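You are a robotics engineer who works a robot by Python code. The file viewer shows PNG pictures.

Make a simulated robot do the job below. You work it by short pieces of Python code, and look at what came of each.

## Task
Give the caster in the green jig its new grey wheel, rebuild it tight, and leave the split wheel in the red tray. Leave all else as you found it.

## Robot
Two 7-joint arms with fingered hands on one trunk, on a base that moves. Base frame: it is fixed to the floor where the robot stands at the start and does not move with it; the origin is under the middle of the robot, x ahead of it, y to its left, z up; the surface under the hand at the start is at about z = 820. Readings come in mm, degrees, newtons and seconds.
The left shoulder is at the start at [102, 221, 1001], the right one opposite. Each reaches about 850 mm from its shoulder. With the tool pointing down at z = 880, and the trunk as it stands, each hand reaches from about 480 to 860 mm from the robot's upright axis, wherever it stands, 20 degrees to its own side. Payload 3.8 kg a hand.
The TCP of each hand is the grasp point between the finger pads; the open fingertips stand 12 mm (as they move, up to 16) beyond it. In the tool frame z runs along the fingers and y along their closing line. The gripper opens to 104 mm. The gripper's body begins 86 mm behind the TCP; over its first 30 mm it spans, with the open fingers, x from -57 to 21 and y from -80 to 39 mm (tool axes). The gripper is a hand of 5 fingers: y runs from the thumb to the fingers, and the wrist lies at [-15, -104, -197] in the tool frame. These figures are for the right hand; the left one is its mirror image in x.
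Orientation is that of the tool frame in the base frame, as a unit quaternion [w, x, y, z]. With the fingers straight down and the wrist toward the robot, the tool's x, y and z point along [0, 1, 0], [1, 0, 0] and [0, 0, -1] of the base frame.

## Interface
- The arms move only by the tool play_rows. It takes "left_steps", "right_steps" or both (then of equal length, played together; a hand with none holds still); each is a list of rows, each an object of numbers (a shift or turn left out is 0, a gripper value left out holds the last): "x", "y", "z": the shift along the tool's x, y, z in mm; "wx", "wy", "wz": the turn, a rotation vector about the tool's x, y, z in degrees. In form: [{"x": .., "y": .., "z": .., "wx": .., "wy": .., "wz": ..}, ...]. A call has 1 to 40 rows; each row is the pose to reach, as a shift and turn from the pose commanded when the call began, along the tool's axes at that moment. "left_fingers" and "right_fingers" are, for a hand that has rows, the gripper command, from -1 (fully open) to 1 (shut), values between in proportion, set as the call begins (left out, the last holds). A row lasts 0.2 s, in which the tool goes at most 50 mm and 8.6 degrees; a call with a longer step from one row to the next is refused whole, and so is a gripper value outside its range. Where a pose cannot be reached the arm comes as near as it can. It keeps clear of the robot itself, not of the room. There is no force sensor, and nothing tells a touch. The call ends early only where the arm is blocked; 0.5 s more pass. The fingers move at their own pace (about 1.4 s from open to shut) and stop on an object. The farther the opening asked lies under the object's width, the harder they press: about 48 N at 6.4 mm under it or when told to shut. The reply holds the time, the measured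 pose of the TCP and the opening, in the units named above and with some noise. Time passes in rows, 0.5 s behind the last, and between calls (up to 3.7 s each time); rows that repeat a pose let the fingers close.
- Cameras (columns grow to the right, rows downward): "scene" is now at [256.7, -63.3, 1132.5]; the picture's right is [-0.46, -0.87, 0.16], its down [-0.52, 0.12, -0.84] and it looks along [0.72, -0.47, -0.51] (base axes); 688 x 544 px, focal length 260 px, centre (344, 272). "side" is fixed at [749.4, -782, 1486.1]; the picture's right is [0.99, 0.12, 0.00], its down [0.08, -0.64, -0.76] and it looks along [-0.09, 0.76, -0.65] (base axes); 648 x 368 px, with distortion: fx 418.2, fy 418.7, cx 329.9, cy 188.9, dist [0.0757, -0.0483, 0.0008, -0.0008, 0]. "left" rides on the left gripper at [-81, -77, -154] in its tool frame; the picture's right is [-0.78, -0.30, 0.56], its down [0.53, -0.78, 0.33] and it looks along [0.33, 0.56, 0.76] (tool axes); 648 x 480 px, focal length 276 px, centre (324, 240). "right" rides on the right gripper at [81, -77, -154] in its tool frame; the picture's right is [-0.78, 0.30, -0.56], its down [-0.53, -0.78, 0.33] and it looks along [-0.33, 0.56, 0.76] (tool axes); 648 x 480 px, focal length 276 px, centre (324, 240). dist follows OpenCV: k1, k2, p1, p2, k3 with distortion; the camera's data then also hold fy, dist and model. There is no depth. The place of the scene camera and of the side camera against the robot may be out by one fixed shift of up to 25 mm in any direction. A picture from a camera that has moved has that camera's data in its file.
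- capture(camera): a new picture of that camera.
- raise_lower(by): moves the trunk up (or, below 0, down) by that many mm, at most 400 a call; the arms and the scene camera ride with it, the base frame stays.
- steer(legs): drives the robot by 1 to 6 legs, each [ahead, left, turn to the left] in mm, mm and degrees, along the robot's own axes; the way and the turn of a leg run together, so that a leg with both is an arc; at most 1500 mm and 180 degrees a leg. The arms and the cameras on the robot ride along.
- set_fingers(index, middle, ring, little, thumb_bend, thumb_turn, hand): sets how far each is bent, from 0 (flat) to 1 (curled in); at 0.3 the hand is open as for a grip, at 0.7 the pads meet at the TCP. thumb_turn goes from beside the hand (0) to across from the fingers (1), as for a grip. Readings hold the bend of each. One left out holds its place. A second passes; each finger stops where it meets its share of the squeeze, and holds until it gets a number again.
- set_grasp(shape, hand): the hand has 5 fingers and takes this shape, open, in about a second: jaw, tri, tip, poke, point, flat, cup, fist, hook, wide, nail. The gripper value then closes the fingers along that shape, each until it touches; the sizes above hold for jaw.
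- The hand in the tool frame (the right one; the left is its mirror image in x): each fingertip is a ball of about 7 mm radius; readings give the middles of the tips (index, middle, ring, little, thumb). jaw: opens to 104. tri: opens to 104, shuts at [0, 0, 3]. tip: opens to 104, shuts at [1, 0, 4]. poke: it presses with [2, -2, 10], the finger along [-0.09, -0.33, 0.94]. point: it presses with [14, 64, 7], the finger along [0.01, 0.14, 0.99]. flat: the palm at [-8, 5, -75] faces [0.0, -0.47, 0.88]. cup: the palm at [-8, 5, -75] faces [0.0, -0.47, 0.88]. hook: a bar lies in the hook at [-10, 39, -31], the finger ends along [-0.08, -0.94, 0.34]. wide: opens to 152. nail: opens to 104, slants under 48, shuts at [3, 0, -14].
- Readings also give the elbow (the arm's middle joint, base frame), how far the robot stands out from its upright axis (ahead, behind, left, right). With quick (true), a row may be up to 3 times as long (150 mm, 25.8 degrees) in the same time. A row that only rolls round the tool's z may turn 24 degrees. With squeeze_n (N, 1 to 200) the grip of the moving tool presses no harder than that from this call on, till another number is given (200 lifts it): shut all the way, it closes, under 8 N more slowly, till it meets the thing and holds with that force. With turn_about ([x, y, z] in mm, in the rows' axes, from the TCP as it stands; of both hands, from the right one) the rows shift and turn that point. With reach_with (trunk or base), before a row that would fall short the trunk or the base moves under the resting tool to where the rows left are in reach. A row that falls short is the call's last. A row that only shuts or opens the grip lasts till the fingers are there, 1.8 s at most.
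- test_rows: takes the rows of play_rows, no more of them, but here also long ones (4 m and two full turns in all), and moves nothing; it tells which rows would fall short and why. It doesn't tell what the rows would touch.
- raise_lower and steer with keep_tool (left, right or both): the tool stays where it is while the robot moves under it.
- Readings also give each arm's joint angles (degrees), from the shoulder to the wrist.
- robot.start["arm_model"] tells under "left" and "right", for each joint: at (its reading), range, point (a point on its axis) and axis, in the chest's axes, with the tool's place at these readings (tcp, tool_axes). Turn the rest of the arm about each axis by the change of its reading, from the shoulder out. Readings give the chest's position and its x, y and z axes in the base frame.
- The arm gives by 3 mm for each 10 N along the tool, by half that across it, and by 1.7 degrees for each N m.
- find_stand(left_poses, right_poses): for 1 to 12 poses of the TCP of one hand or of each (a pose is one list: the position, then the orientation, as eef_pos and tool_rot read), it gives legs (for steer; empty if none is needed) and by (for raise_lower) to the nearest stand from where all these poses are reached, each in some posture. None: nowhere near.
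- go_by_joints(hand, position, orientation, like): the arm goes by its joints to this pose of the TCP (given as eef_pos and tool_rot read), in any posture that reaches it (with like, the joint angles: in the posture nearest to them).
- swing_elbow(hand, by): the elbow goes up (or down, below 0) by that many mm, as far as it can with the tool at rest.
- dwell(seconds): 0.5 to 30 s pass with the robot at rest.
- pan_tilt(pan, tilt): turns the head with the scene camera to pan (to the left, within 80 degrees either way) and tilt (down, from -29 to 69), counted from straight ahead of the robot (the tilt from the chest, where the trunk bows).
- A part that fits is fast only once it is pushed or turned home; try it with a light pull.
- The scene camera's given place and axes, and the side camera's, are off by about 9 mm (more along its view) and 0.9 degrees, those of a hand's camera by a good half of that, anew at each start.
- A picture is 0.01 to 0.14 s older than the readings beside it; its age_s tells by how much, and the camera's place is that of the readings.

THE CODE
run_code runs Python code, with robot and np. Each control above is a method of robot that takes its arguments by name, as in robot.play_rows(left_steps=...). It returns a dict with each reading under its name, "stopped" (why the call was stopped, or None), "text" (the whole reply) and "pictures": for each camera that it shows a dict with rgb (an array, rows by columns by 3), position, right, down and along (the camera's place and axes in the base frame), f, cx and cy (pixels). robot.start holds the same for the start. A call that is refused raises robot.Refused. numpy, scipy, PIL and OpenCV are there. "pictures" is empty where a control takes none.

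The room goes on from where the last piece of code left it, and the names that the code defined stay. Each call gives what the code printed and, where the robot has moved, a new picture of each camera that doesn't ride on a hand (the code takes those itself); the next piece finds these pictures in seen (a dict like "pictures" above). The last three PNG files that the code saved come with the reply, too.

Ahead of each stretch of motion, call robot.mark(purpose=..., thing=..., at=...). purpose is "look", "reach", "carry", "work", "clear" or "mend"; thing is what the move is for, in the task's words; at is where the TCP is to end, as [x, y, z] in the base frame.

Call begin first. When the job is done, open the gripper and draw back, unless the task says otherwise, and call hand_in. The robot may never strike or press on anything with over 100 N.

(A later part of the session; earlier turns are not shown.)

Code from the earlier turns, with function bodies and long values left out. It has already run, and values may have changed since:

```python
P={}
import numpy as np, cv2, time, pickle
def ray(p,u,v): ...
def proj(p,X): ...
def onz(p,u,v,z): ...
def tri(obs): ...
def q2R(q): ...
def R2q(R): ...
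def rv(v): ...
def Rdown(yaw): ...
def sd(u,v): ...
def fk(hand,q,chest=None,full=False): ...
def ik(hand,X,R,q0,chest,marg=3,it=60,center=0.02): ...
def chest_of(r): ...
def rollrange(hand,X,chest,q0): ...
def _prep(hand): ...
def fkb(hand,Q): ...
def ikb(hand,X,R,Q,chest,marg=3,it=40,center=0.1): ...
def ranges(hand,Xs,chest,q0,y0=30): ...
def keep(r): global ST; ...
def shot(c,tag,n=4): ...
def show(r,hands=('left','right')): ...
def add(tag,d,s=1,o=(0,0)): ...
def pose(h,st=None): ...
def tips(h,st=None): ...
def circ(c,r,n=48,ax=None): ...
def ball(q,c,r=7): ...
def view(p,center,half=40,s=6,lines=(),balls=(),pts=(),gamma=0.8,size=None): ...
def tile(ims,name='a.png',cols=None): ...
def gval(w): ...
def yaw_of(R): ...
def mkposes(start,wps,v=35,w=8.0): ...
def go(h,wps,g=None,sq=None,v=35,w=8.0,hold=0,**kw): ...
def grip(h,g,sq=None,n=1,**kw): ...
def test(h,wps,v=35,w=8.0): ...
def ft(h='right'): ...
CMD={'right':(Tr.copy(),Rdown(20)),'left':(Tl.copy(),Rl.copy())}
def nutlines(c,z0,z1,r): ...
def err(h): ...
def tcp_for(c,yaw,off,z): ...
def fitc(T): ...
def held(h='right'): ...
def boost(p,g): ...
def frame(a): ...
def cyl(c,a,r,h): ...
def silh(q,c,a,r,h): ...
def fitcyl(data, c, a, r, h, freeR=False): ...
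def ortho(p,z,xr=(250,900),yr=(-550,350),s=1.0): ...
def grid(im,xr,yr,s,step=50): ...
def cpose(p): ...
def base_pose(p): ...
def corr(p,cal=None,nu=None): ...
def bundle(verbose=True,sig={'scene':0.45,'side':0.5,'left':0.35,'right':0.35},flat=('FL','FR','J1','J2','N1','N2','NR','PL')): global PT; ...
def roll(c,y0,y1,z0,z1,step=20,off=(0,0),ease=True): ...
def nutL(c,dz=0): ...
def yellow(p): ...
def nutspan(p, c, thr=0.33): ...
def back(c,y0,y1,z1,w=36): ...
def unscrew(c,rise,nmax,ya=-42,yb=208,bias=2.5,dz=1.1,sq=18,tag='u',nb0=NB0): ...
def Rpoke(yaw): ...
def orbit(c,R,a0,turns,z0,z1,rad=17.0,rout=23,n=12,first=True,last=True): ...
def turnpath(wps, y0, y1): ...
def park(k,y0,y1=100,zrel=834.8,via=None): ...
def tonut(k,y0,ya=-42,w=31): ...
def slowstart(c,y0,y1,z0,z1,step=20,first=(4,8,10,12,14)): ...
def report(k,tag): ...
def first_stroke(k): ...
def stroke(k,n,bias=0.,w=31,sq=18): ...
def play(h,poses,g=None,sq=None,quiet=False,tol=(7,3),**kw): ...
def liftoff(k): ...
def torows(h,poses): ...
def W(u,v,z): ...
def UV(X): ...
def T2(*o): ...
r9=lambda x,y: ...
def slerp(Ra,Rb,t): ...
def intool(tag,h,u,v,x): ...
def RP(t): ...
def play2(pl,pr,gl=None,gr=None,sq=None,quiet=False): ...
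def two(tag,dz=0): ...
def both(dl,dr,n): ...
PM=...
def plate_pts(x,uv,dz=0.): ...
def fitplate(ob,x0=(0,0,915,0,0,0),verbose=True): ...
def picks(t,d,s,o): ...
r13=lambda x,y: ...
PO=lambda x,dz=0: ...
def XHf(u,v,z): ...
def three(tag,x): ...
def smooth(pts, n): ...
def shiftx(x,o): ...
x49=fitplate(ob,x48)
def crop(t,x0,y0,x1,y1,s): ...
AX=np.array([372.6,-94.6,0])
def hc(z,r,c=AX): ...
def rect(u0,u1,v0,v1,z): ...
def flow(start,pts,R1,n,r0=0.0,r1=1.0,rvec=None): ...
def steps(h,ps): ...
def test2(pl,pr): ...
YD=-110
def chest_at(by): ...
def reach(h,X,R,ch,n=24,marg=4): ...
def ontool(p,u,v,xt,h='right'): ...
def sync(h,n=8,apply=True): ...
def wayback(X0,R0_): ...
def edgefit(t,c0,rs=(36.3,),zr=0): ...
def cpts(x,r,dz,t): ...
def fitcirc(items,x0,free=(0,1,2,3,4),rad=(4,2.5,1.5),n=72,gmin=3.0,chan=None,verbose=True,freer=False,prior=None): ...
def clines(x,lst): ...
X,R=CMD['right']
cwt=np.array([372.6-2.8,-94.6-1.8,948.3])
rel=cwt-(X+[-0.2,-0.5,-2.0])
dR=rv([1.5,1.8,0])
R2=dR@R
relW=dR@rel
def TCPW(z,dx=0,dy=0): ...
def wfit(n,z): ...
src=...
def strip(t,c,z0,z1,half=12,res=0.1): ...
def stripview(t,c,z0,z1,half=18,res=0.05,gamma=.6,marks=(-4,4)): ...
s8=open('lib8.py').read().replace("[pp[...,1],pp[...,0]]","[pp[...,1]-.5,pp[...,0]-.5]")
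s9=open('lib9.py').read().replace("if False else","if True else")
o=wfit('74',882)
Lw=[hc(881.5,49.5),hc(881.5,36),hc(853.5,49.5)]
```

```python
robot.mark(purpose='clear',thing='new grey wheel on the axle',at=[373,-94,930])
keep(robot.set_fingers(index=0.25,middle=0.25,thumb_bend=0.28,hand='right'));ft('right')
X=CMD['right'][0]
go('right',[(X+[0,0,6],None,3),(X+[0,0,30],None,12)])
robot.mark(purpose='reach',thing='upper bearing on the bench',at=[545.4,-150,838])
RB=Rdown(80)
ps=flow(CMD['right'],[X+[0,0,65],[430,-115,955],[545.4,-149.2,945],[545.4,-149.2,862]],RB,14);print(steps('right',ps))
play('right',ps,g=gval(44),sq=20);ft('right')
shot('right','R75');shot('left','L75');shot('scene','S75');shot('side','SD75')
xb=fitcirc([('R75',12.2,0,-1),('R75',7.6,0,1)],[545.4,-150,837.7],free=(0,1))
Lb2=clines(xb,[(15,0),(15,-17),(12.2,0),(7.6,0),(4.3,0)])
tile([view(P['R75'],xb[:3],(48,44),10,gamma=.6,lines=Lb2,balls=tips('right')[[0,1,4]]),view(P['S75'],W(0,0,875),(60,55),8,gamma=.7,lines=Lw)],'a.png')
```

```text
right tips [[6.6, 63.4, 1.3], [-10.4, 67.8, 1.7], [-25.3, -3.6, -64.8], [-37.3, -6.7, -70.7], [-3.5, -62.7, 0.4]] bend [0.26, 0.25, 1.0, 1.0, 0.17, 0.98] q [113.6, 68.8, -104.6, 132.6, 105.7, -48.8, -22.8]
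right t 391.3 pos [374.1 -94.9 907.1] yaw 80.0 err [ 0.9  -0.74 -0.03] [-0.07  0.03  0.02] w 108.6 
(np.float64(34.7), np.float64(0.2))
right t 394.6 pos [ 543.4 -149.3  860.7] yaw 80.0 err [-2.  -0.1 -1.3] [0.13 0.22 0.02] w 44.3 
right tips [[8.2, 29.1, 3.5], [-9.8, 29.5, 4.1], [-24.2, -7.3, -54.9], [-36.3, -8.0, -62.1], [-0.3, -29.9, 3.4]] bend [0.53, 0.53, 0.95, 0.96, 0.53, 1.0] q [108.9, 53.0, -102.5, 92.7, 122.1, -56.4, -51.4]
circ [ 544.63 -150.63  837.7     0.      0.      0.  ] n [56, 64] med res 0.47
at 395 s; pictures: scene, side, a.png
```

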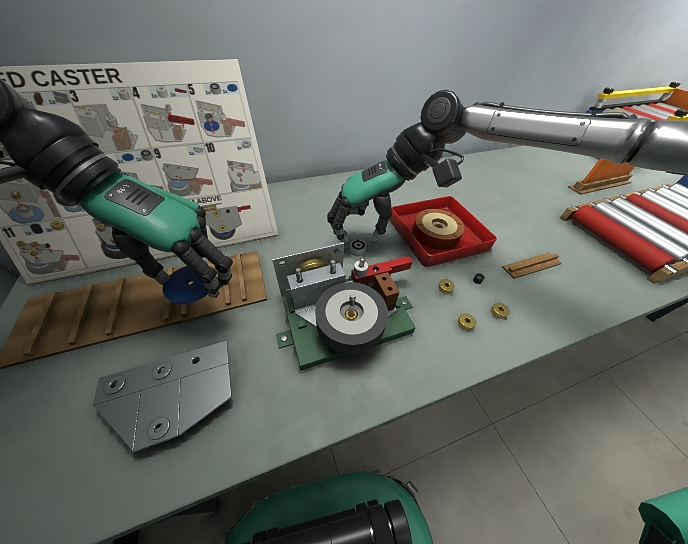

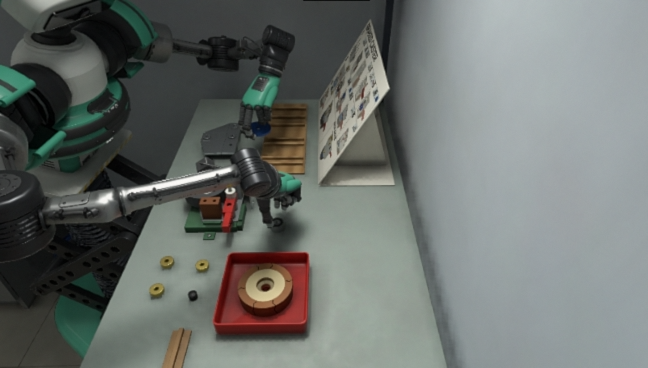

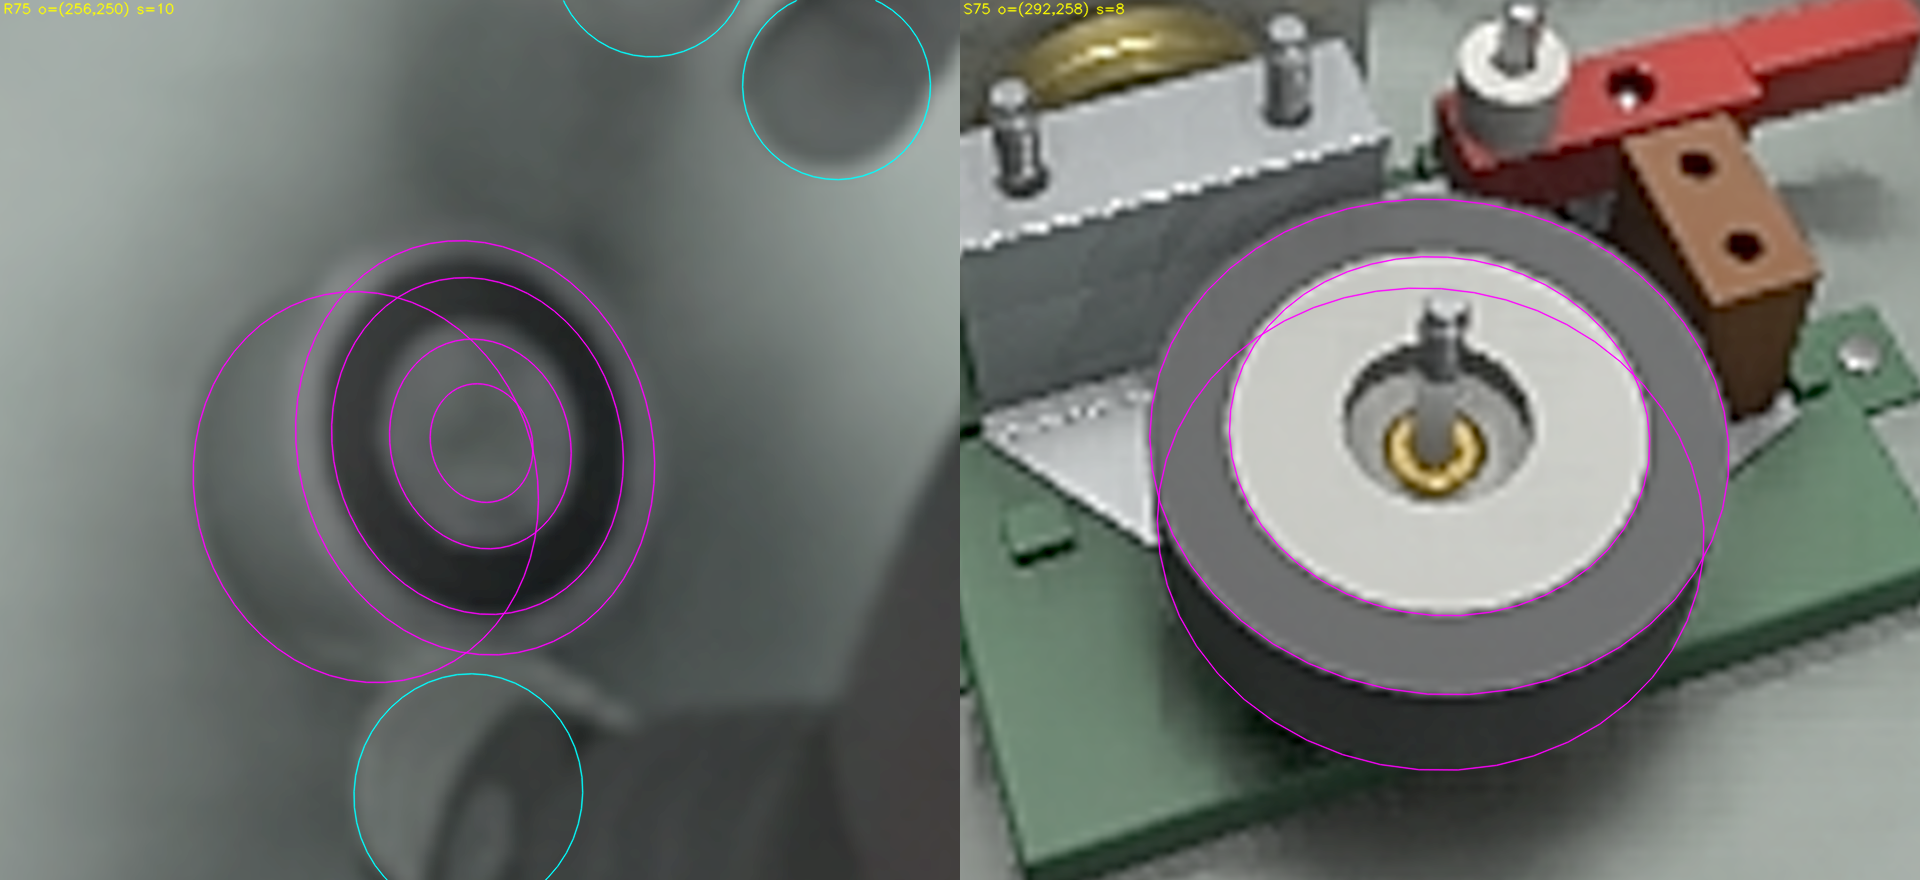

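```python
xb=fitcirc([('R75',12.8,0,-1),('R75',8.6,0,1)],[545.4,-150,837.7],free=(0,1),freer=True)
TBp=np.array([xb[0]+0.5,xb[1]+0.8,838.2])
go('right',[(TBp+[0,0,8],None,8),(TBp,None,3)],g=gval(40),sq=10)
grip('right',1,10,n=3);ft('right');print(tips('right')[[0,1,4]])
shot('right','R76')
xb=fitcirc([('R76',12.8,0,-1),('R76',8.6,0,1)],[545,-150,837.7],free=(0,1))
X,R=pose('right');print('in hand',R.T@(xb[:3]-X))
tile([view(P['R76'],xb[:3],(48,44),10,gamma=.6,lines=clines(xb,[(15,0),(15,-17),(12.8,0),(8.6,0)]),balls=tips('right')[[0,1,4]])],'a.png')
```

```text
circ [ 544.3  -149.96  837.7     0.      0.     -0.16] n [72, 72] med res 0.39
right t 395.8 pos [ 546.2 -150.6  837.6] yaw 80.0 err [ 1.4  -1.44 -0.6 ] [0.13 0.22 0.02] w 40.6 
right t 397.6 pos [ 546.3 -150.5  837.9] yaw 80.0 err [ 1.5  -1.34 -0.3 ] [0.13 0.22 0.02] w 24.7 
right tips [[9.4, 17.6, 3.6], [-9.0, 18.9, 4.6], [-23.9, -7.0, -63.3], [-36.0, -7.9, -68.7], [-0.6, -20.8, 3.2]] bend [0.62, 0.61, 1.0, 1.0, 0.59, 1.0] q [106.0, 52.6, -102.6, 91.9, 121.2, -54.4, -52.9]
[[ 540.08 -131.53  834.37]
 [ 558.42 -133.44  833.29]
 [ 543.27 -171.08  834.66]]
circ [ 546.46 -150.36  837.7     0.      0.      0.  ] n [69, 72] med res 0.40
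in hand [-0.14  0.16  0.2 ]
at 398 s; pictures: scene, side, a.png
```

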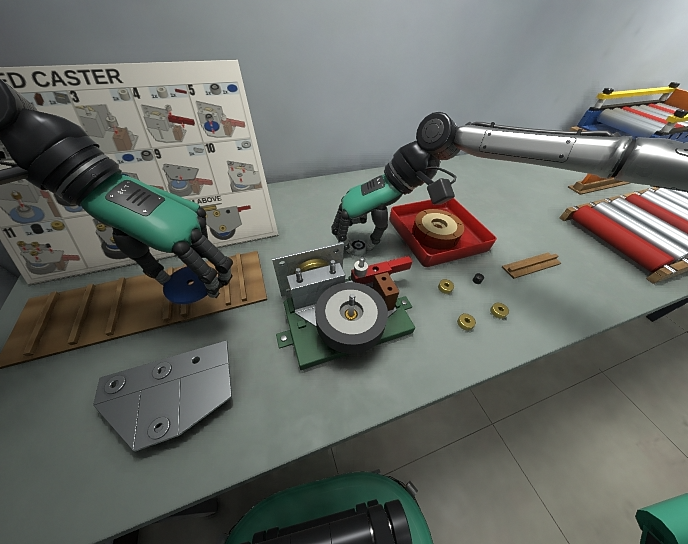

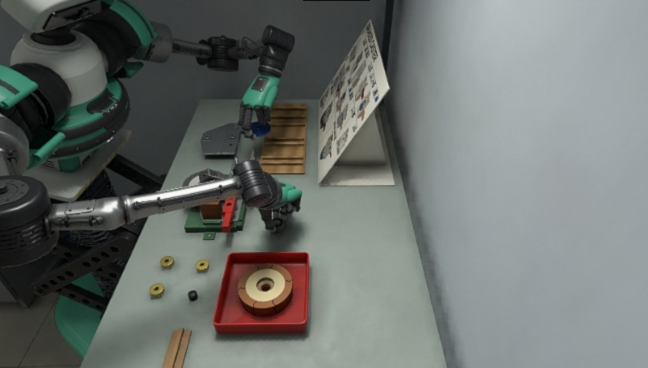

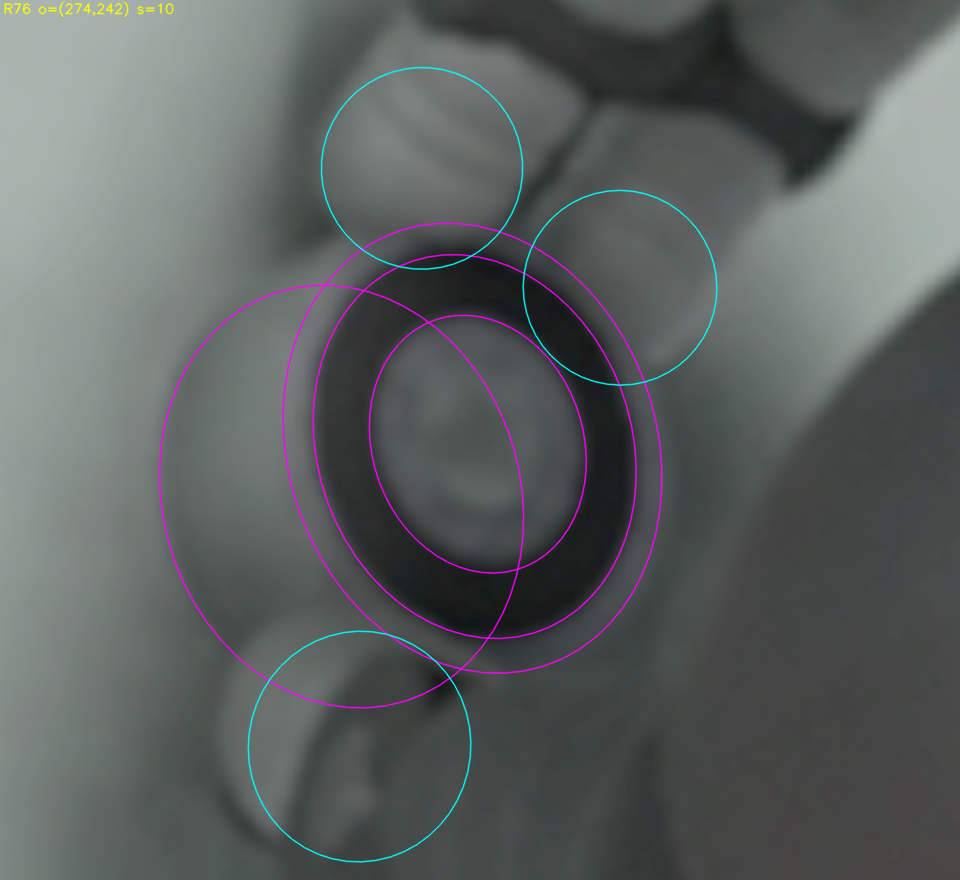

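```python
robot.mark(purpose='carry',thing='upper bearing, onto the axle',at=[372.6,-94.6,894])
X=CMD['right'][0]
ps=flow(CMD['right'],[X+[0,0,50],X+[-8,2,125],[420,-108,965],[372.6,-94.6,960],[372.6,-94.6,937]],None,19);print(steps('right',ps))
play('right',ps);ft('right')
shot('right','R77');shot('left','L77');shot('scene','S77');shot('side','SD77')
tile([stripview(t,AX,890,950,half=18,res=0.075,marks=(-15,-4,4,15)) for t in ('R77','S77','SD77','L77')],'a.png')
for t in ('R77','S77'):
    fitcirc([(t,12.7,0,-1),(t,8.5,0,1)],[372.6,-94.6,936.8],free=(0,1));fitcirc([(t,36.3,0,1)],[372.6,-94.6,881.5],free=(0,1))
```

```text
(np.float64(28.8), np.float64(0.0))
right t 401.9 pos [373.8 -95.6 936.3] yaw 79.8 err [ 1.2 -1.  -0.7] [ 0.11 -0.01 -0.21] w 23.1 
right tips [[9.1, 17.2, 4.7], [-9.0, 18.9, 4.6], [-25.1, -4.5, -65.8], [-37.1, -6.3, -70.5], [-0.1, -19.9, 2.6]] bend [0.63, 0.61, 1.0, 1.0, 0.6, 1.0] q [121.1, 68.5, -100.1, 133.0, 111.7, -55.4, -19.5]
circ [375.61 -94.98 936.8    0.     0.     0.  ] n [63, 72] med res 0.43
circ [373.88 -93.23 881.5    0.     0.     0.  ] n [53] med res 0.11
circ [375.27 -95.3  936.8    0.     0.     0.  ] n [66, 72] med res 0.31
circ [373.89 -94.22 881.5    0.     0.     0.  ] n [62] med res 0.21
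at 402 s; pictures: scene, side, a.png
```

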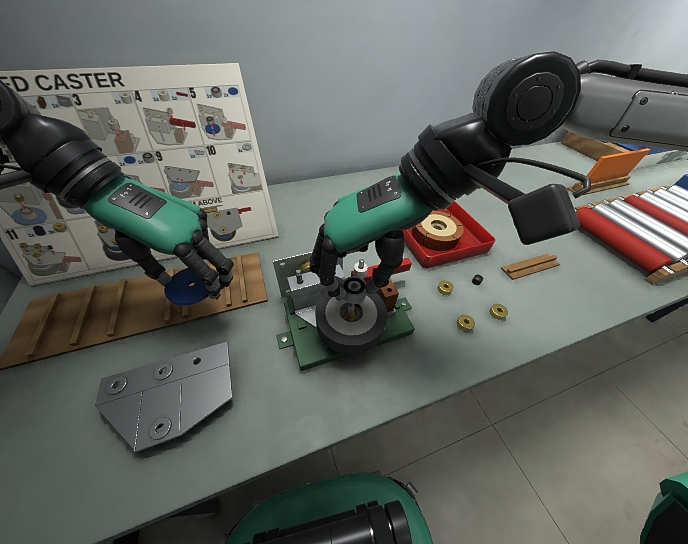

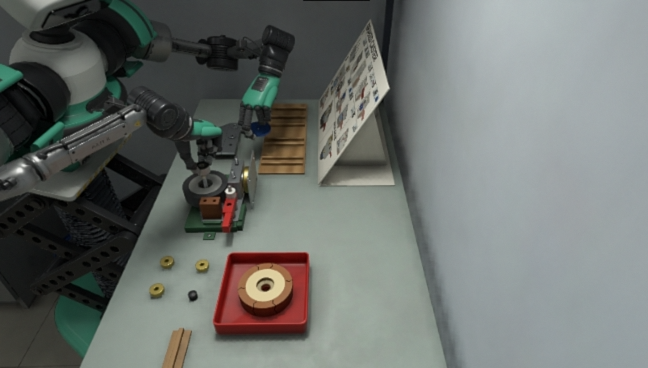

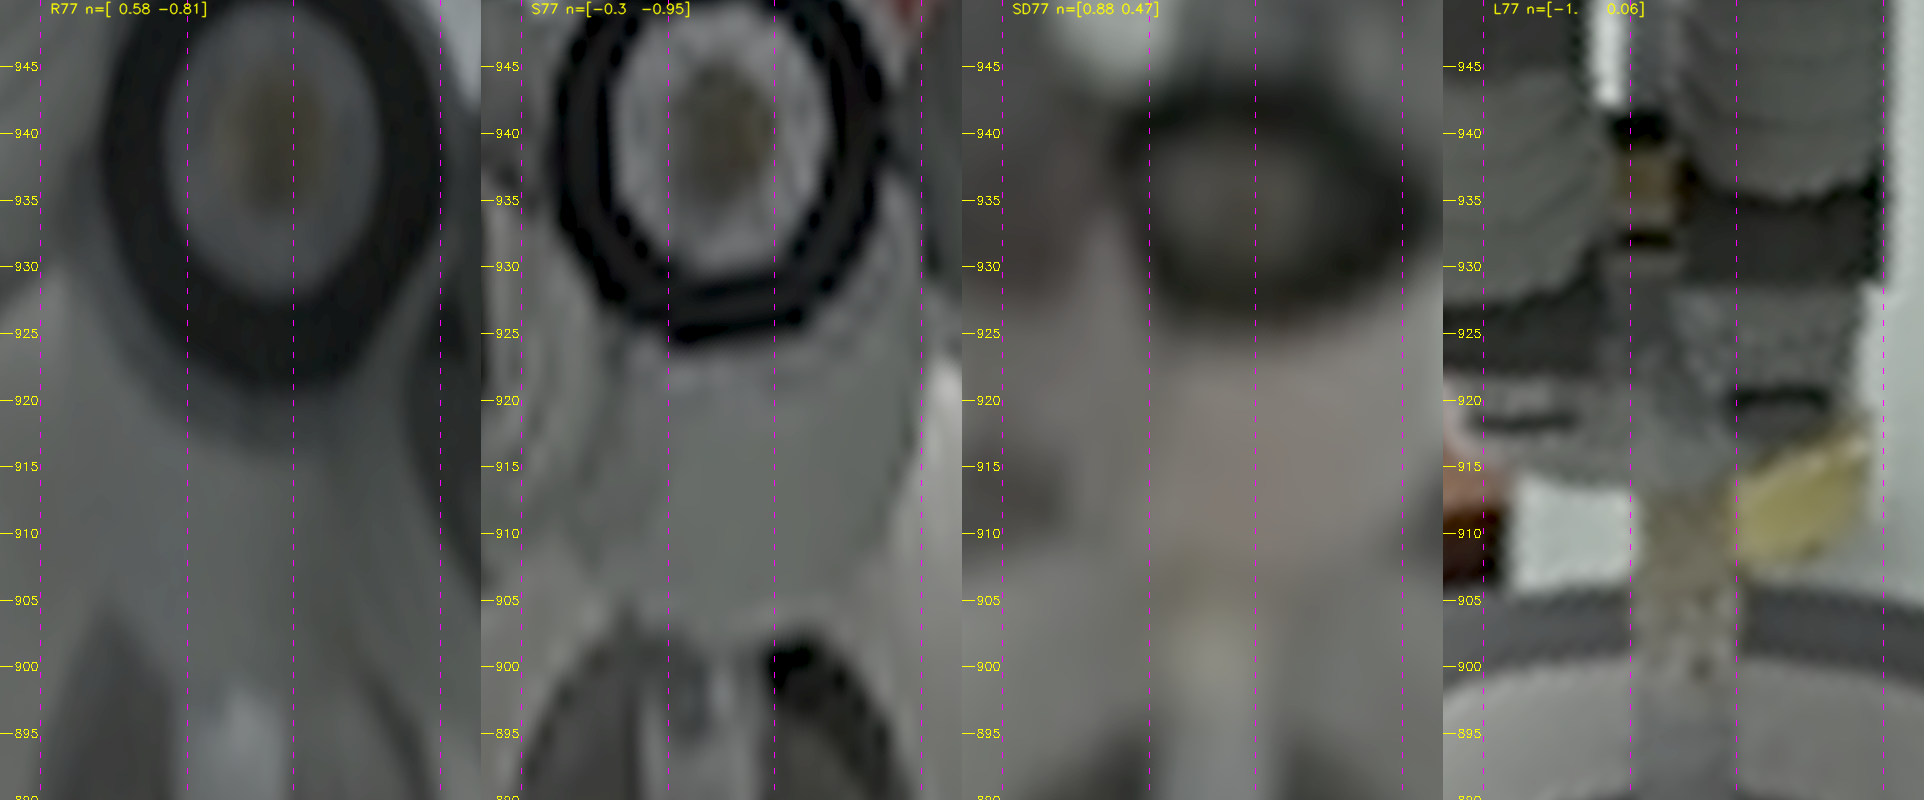

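```python
X=CMD['right'][0]
go('right',[(X+[-2.3,2.0,-2.5],None,1.5)])
shot('right','R78');shot('left','L78');shot('scene','S78')
tile([stripview(t,AX,885,950,half=18,res=0.075,marks=(-15,-4,4,15)) for t in ('R78','S78','L78')],'a.png')
for t in ('R78','S78'):
    fitcirc([(t,12.7,0,-1),(t,8.5,0,1)],[372.6,-94.6,934.3],free=(0,1));fitcirc([(t,36.3,0,1)],[372.6,-94.6,881.5],free=(0,1))
```

```text
right t 403.0 pos [370.8 -92.9 934.6] yaw 79.9 err [ 0.5 -0.3  0.1] [ 0.11 -0.01 -0.1 ] w 23.0 
circ [372.82 -93.06 934.3    0.     0.     0.  ] n [61, 70] med res 0.38
circ [373.09 -93.06 881.5    0.     0.     0.  ] n [53] med res 0.09
circ [372.92 -93.12 934.3    0.     0.     0.  ] n [64, 72] med res 0.33
circ [373.89 -94.22 881.5    0.     0.     0.  ] n [62] med res 0.20
at 403 s; pictures: scene, side, a.png
```

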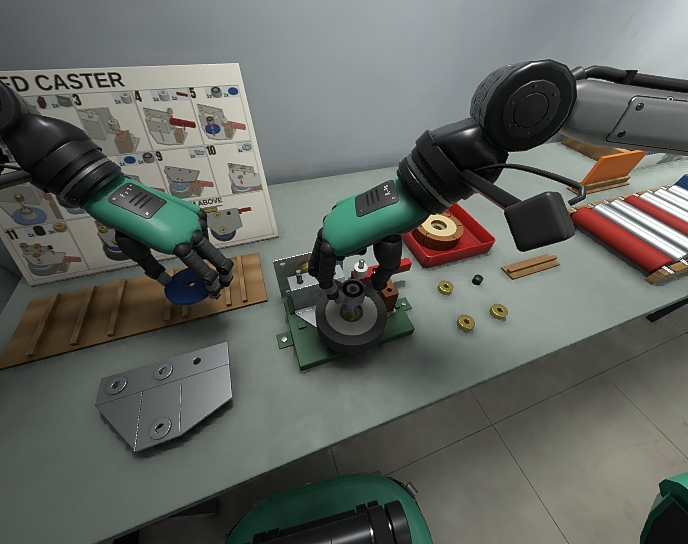

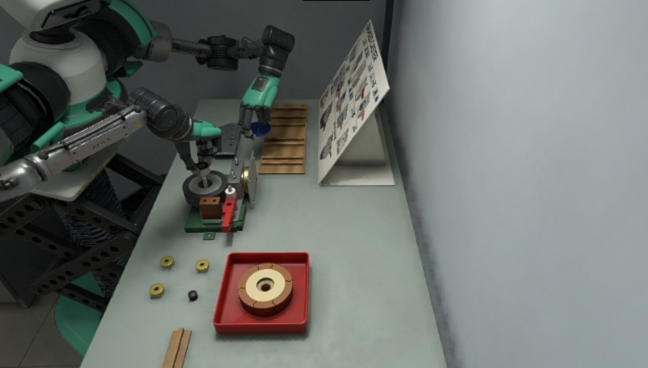

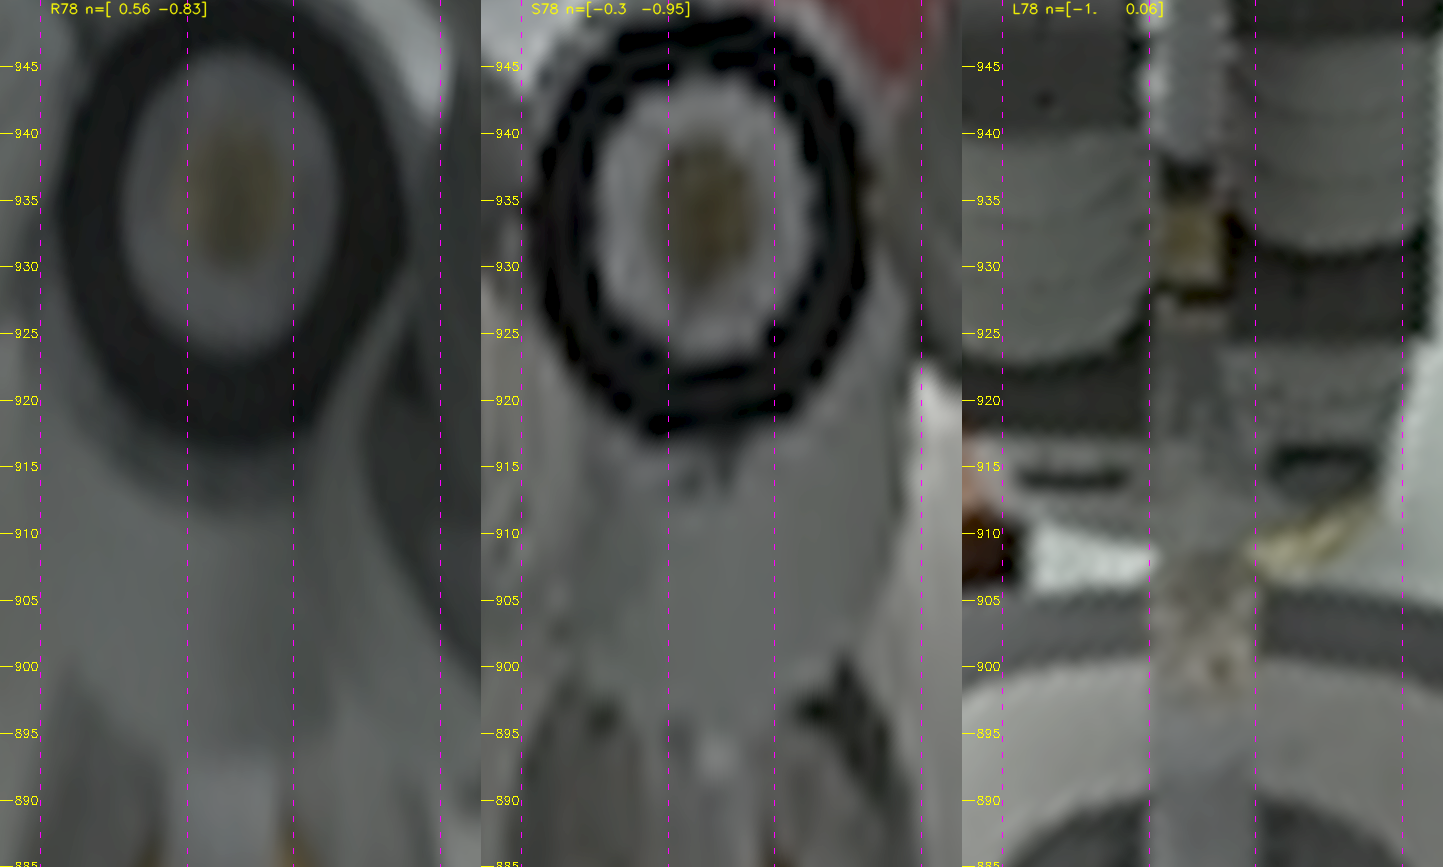

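```python
X=CMD['right'][0]+[-0.4,0.3,0]
def Z(X,z): return np.array([X[0],X[1],z])
go('right',[(Z(X,926),None,1.5)]);ft('right');shot('right','R79')
xb=fitcirc([('R79',12.7,0,-1),('R79',8.5,0,1)],[372.6,-93.6,926],free=(0,1))
Xm,Rm=pose('right');print('in hand',Rm.T@(xb[:3]-Xm))
tile([crop('R78',275,235,385,335,7),crop('R79',275,235,385,335,7)],'a.png')
```

```text
right t 404.4 pos [370.  -91.7 925.1] yaw 79.9 err [ 0.1  0.6 -0.9] [ 0.11 -0.01 -0.1 ] w 23.0 
right tips [[8.7, 16.1, 4.2], [-9.0, 18.9, 4.6], [-25.1, -4.5, -65.8], [-37.1, -6.3, -70.5], [-0.1, -19.9, 2.6]] bend [0.63, 0.61, 1.0, 1.0, 0.6, 1.0] q [119.8, 68.4, -100.8, 133.9, 109.6, -54.1, -18.7]
circ [370.98 -92.99 926.     0.     0.     0.  ] n [68, 69] med res 0.36
in hand [-1.19 -1.1  -0.9 ]
at 404 s; pictures: scene, side, a.png
```

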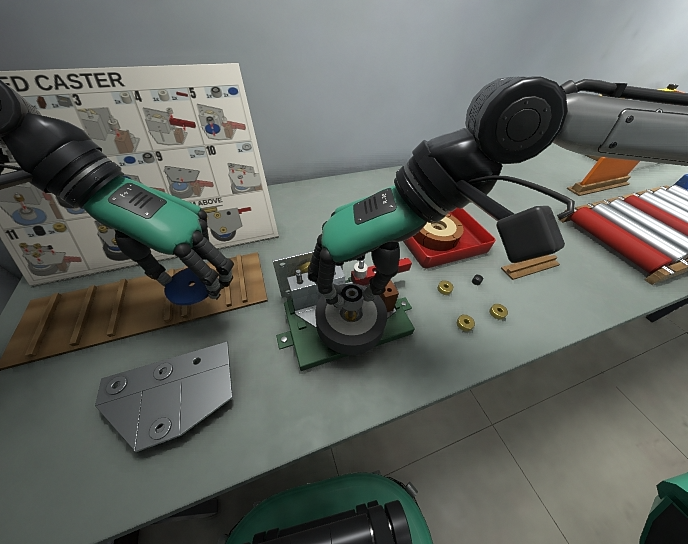

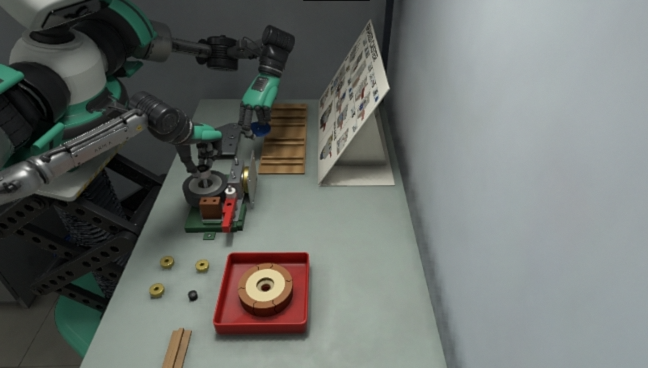

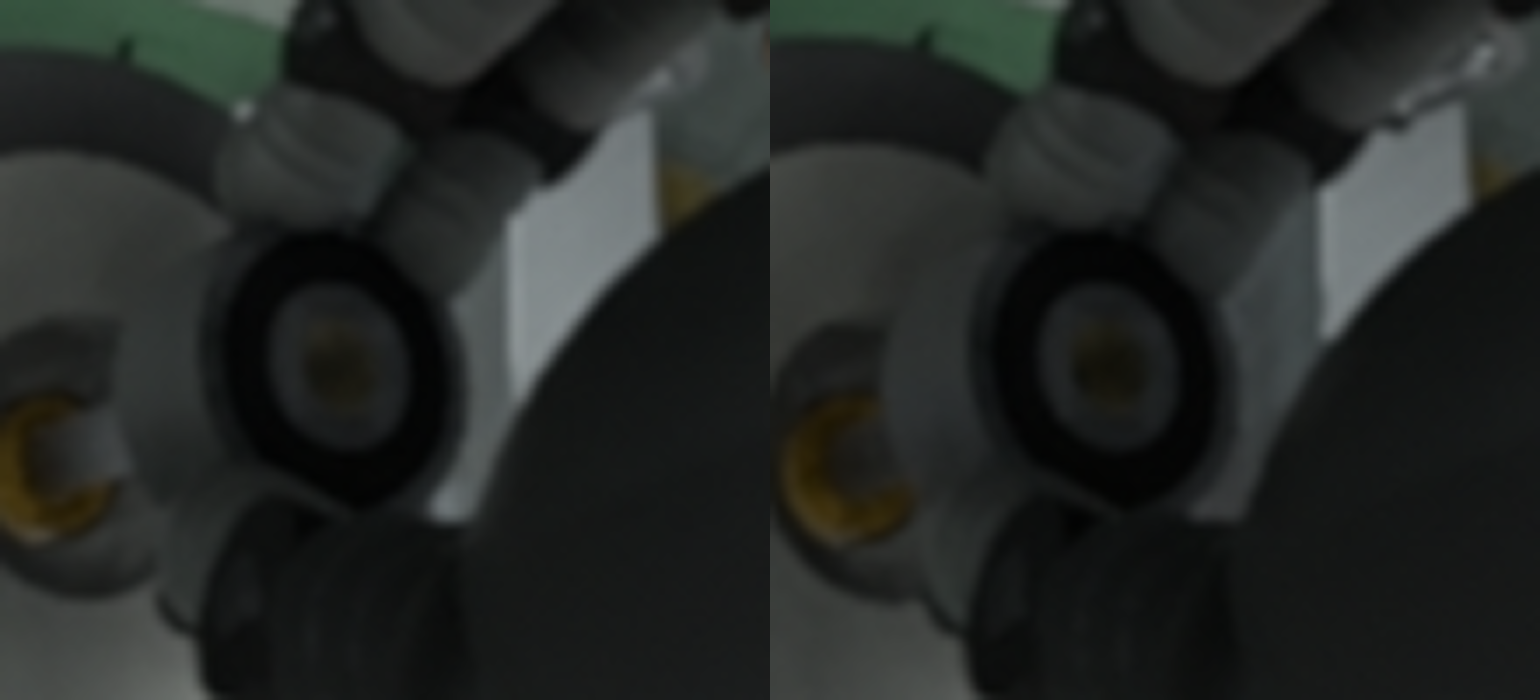

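```python
X=X+[0.4,-0.4,0]
go('right',[(Z(X,902),None,4),(Z(X,894.5),None,1.9)]);ft('right');shot('right','R80')
grip('right',gval(44),10,n=1);shot('right','R81');shot('left','L81');shot('scene','S81')
for t in ('R80','R81','S81'):
    fitcirc([(t,12.7,0,-1),(t,8.5,0,1)],[372.6,-94.6,890],free=(0,1))
Lb=[hc(889.5,15),hc(889.5,12.7),hc(881.5,15.8),hc(881.5,36.3)]
tile([view(P['R81'],W(0,0,889),(60,55),8,gamma=.6,lines=Lb),view(P['S81'],W(0,0,889),(40,36.5),12,gamma=.6,lines=Lb)],'a.png')
```

```text
right t 407.1 pos [371.5 -91.8 895.1] yaw 79.9 err [1.2 0.9 0.6] [ 0.23 -0.02 -0.1 ] w 24.0 
right tips [[9.8, 16.6, 4.2], [-9.0, 18.9, 4.6], [-25.1, -4.5, -65.8], [-37.1, -6.3, -70.5], [1.3, -20.1, 1.8]] bend [0.63, 0.61, 1.0, 1.0, 0.59, 1.0] q [118.4, 68.6, -105.5, 134.4, 105.7, -50.1, -19.8]
right t 408.6 pos [371.5 -92.  895. ] yaw 79.8 err [1.2 0.7 0.5] [ 0.11 -0.01 -0.21] w 44.8 
circ [375.81 -91.13 890.     0.     0.     0.  ] n [60, 61] med res 0.36
circ [373.3  -92.96 890.     0.     0.     0.  ] n [65, 64] med res 0.49
circ [372.9  -93.76 890.     0.     0.     0.  ] n [71, 72] med res 0.31
at 409 s; pictures: scene, side, a.png
```

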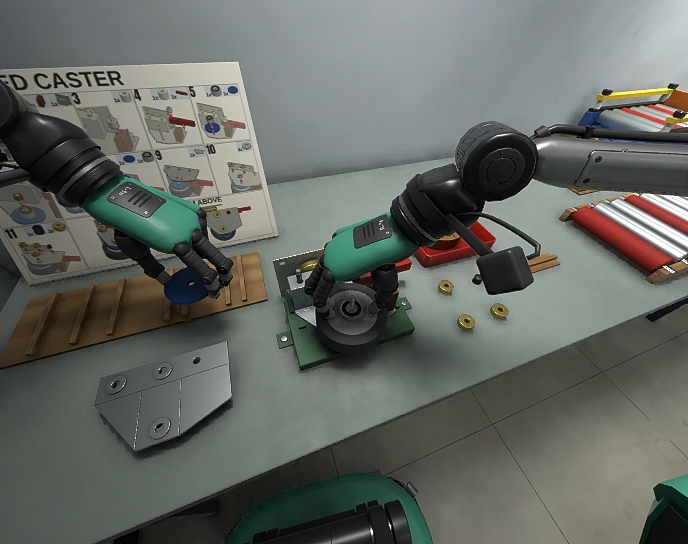

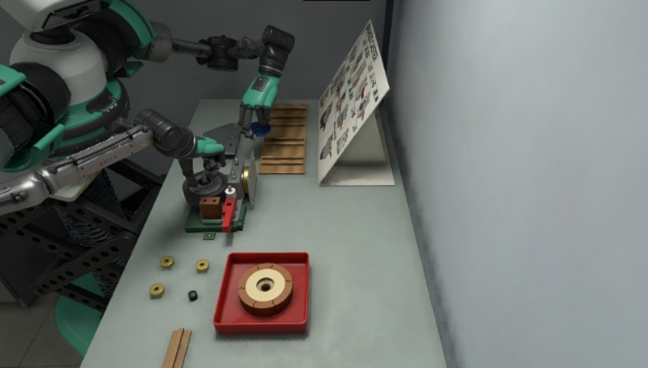

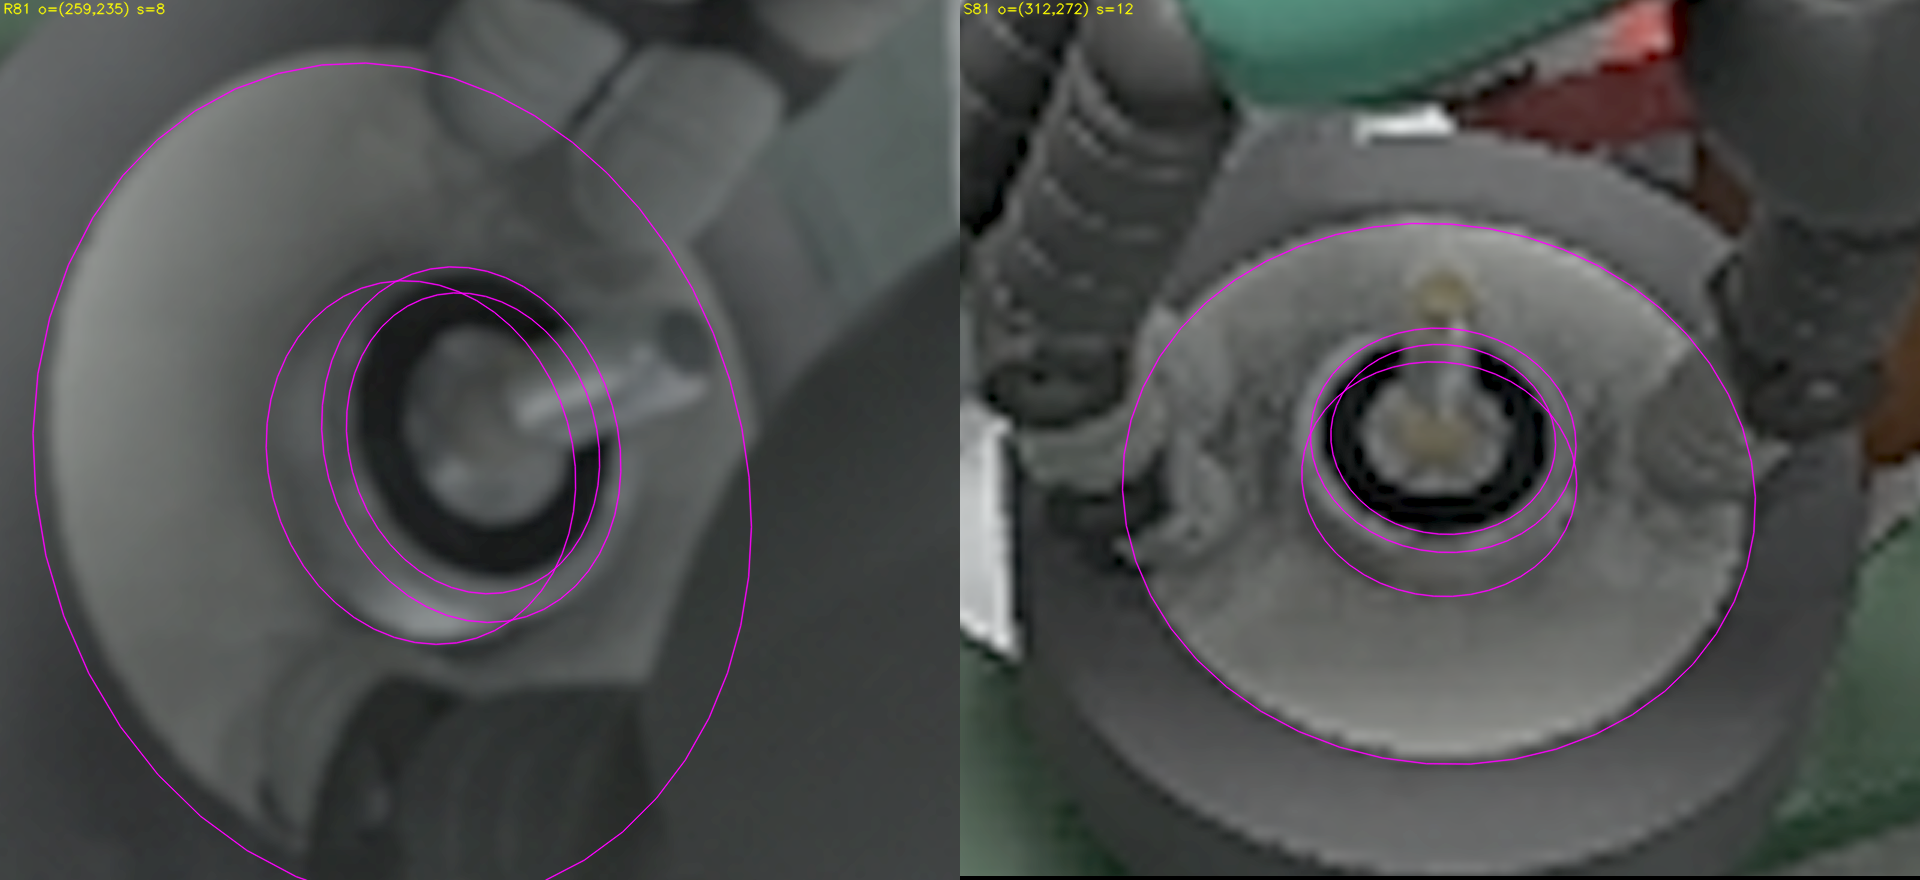

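```python
XL,XR=CMD['left'][0],CMD['right'][0]
pr=flow(CMD['right'],[XR+[0,0,45],XR+[8,-20,80],[420,-220,985],[440,-300,985]],None,16)
pl=flow(CMD['left'],[XL+[-5,-5,45],[400,0,965],[372.6,-94.6,960],[372.6,-94.6,926]],None,15)
pl=[CMD['left']]*4+pl;pr=pr+[pr[-1]]*3
print(steps('left',pl),steps('right',pr));test2(pl+[(np.array([372.6,-94.6,894]),Rdown(YD))],pr+[pr[-1]])
# washers
def plate_uv(x,X):
    o=plate_pts(x,(0,0))[0];a=plate_pts(x,(1,0))[0]-o;b=plate_pts(x,(0,1))[0]-o;return np.array([(X-o)@a,(X-o)@b])
ims=[]
for k in ('hA','hB','hC'):
    c=plate_pts(x49,PM[k])[0]
    xw=fitcirc([('R49',12,0,0),('R49',4.2,0,0)],c+[0,0,2],free=(0,1),rad=(6,4,2.5,1.5),gmin=2)
    print(k,plate_uv(x49,xw[:3])-PM[k])
    ims.append(view(P['R49'],c,26,12,gamma=.6,lines=clines(xw,[(12,0),(4.2,0)])+[circ(c,4.3)]))
for k in ('hA','hB','hC'):
    c=plate_pts(x49,PM[k])[0];ims.append(view(P['S81'],c,19.5,16,gamma=.6,lines=[circ(c,4.3),circ(c+[0,0,2],12)]))
tile(ims,'a.png',3)
```

```text
(np.float64(32.8), np.float64(0.0)) (np.float64(31.8), np.float64(0.0))
every row is in reach
left fingertips at the last pose, as now bent (base frame): [[352.0, -125.0, 890.0], [369.0, -130.0, 890.0], [397.0, -99.0, 960.0], [409.0, -102.0, 965.0], [386.0, -59.0, 891.0]]
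right fingertips at the last pose, as now bent (base frame): [[436.0, -270.0, 980.0], [454.0, -272.0, 980.0], [463.0, -311.0, 1041.0], [474.0, -315.0, 1048.0], [434.0, -329.0, 981.0]]
circ [342.58 210.11 844.41   0.     0.     0.  ] n [38, 67] med res 0.45
hA [ 3.29 -1.67]
circ [354.36 163.47 844.57   0.     0.     0.  ] n [14, 34] med res 0.43
hB [1.32 2.48]
circ [289.3  150.05 844.98   0.     0.     0.  ] n [19, 31] med res 0.39
hC [-1.88  0.2 ]
at 409 s; pictures: scene, side, a.png
```

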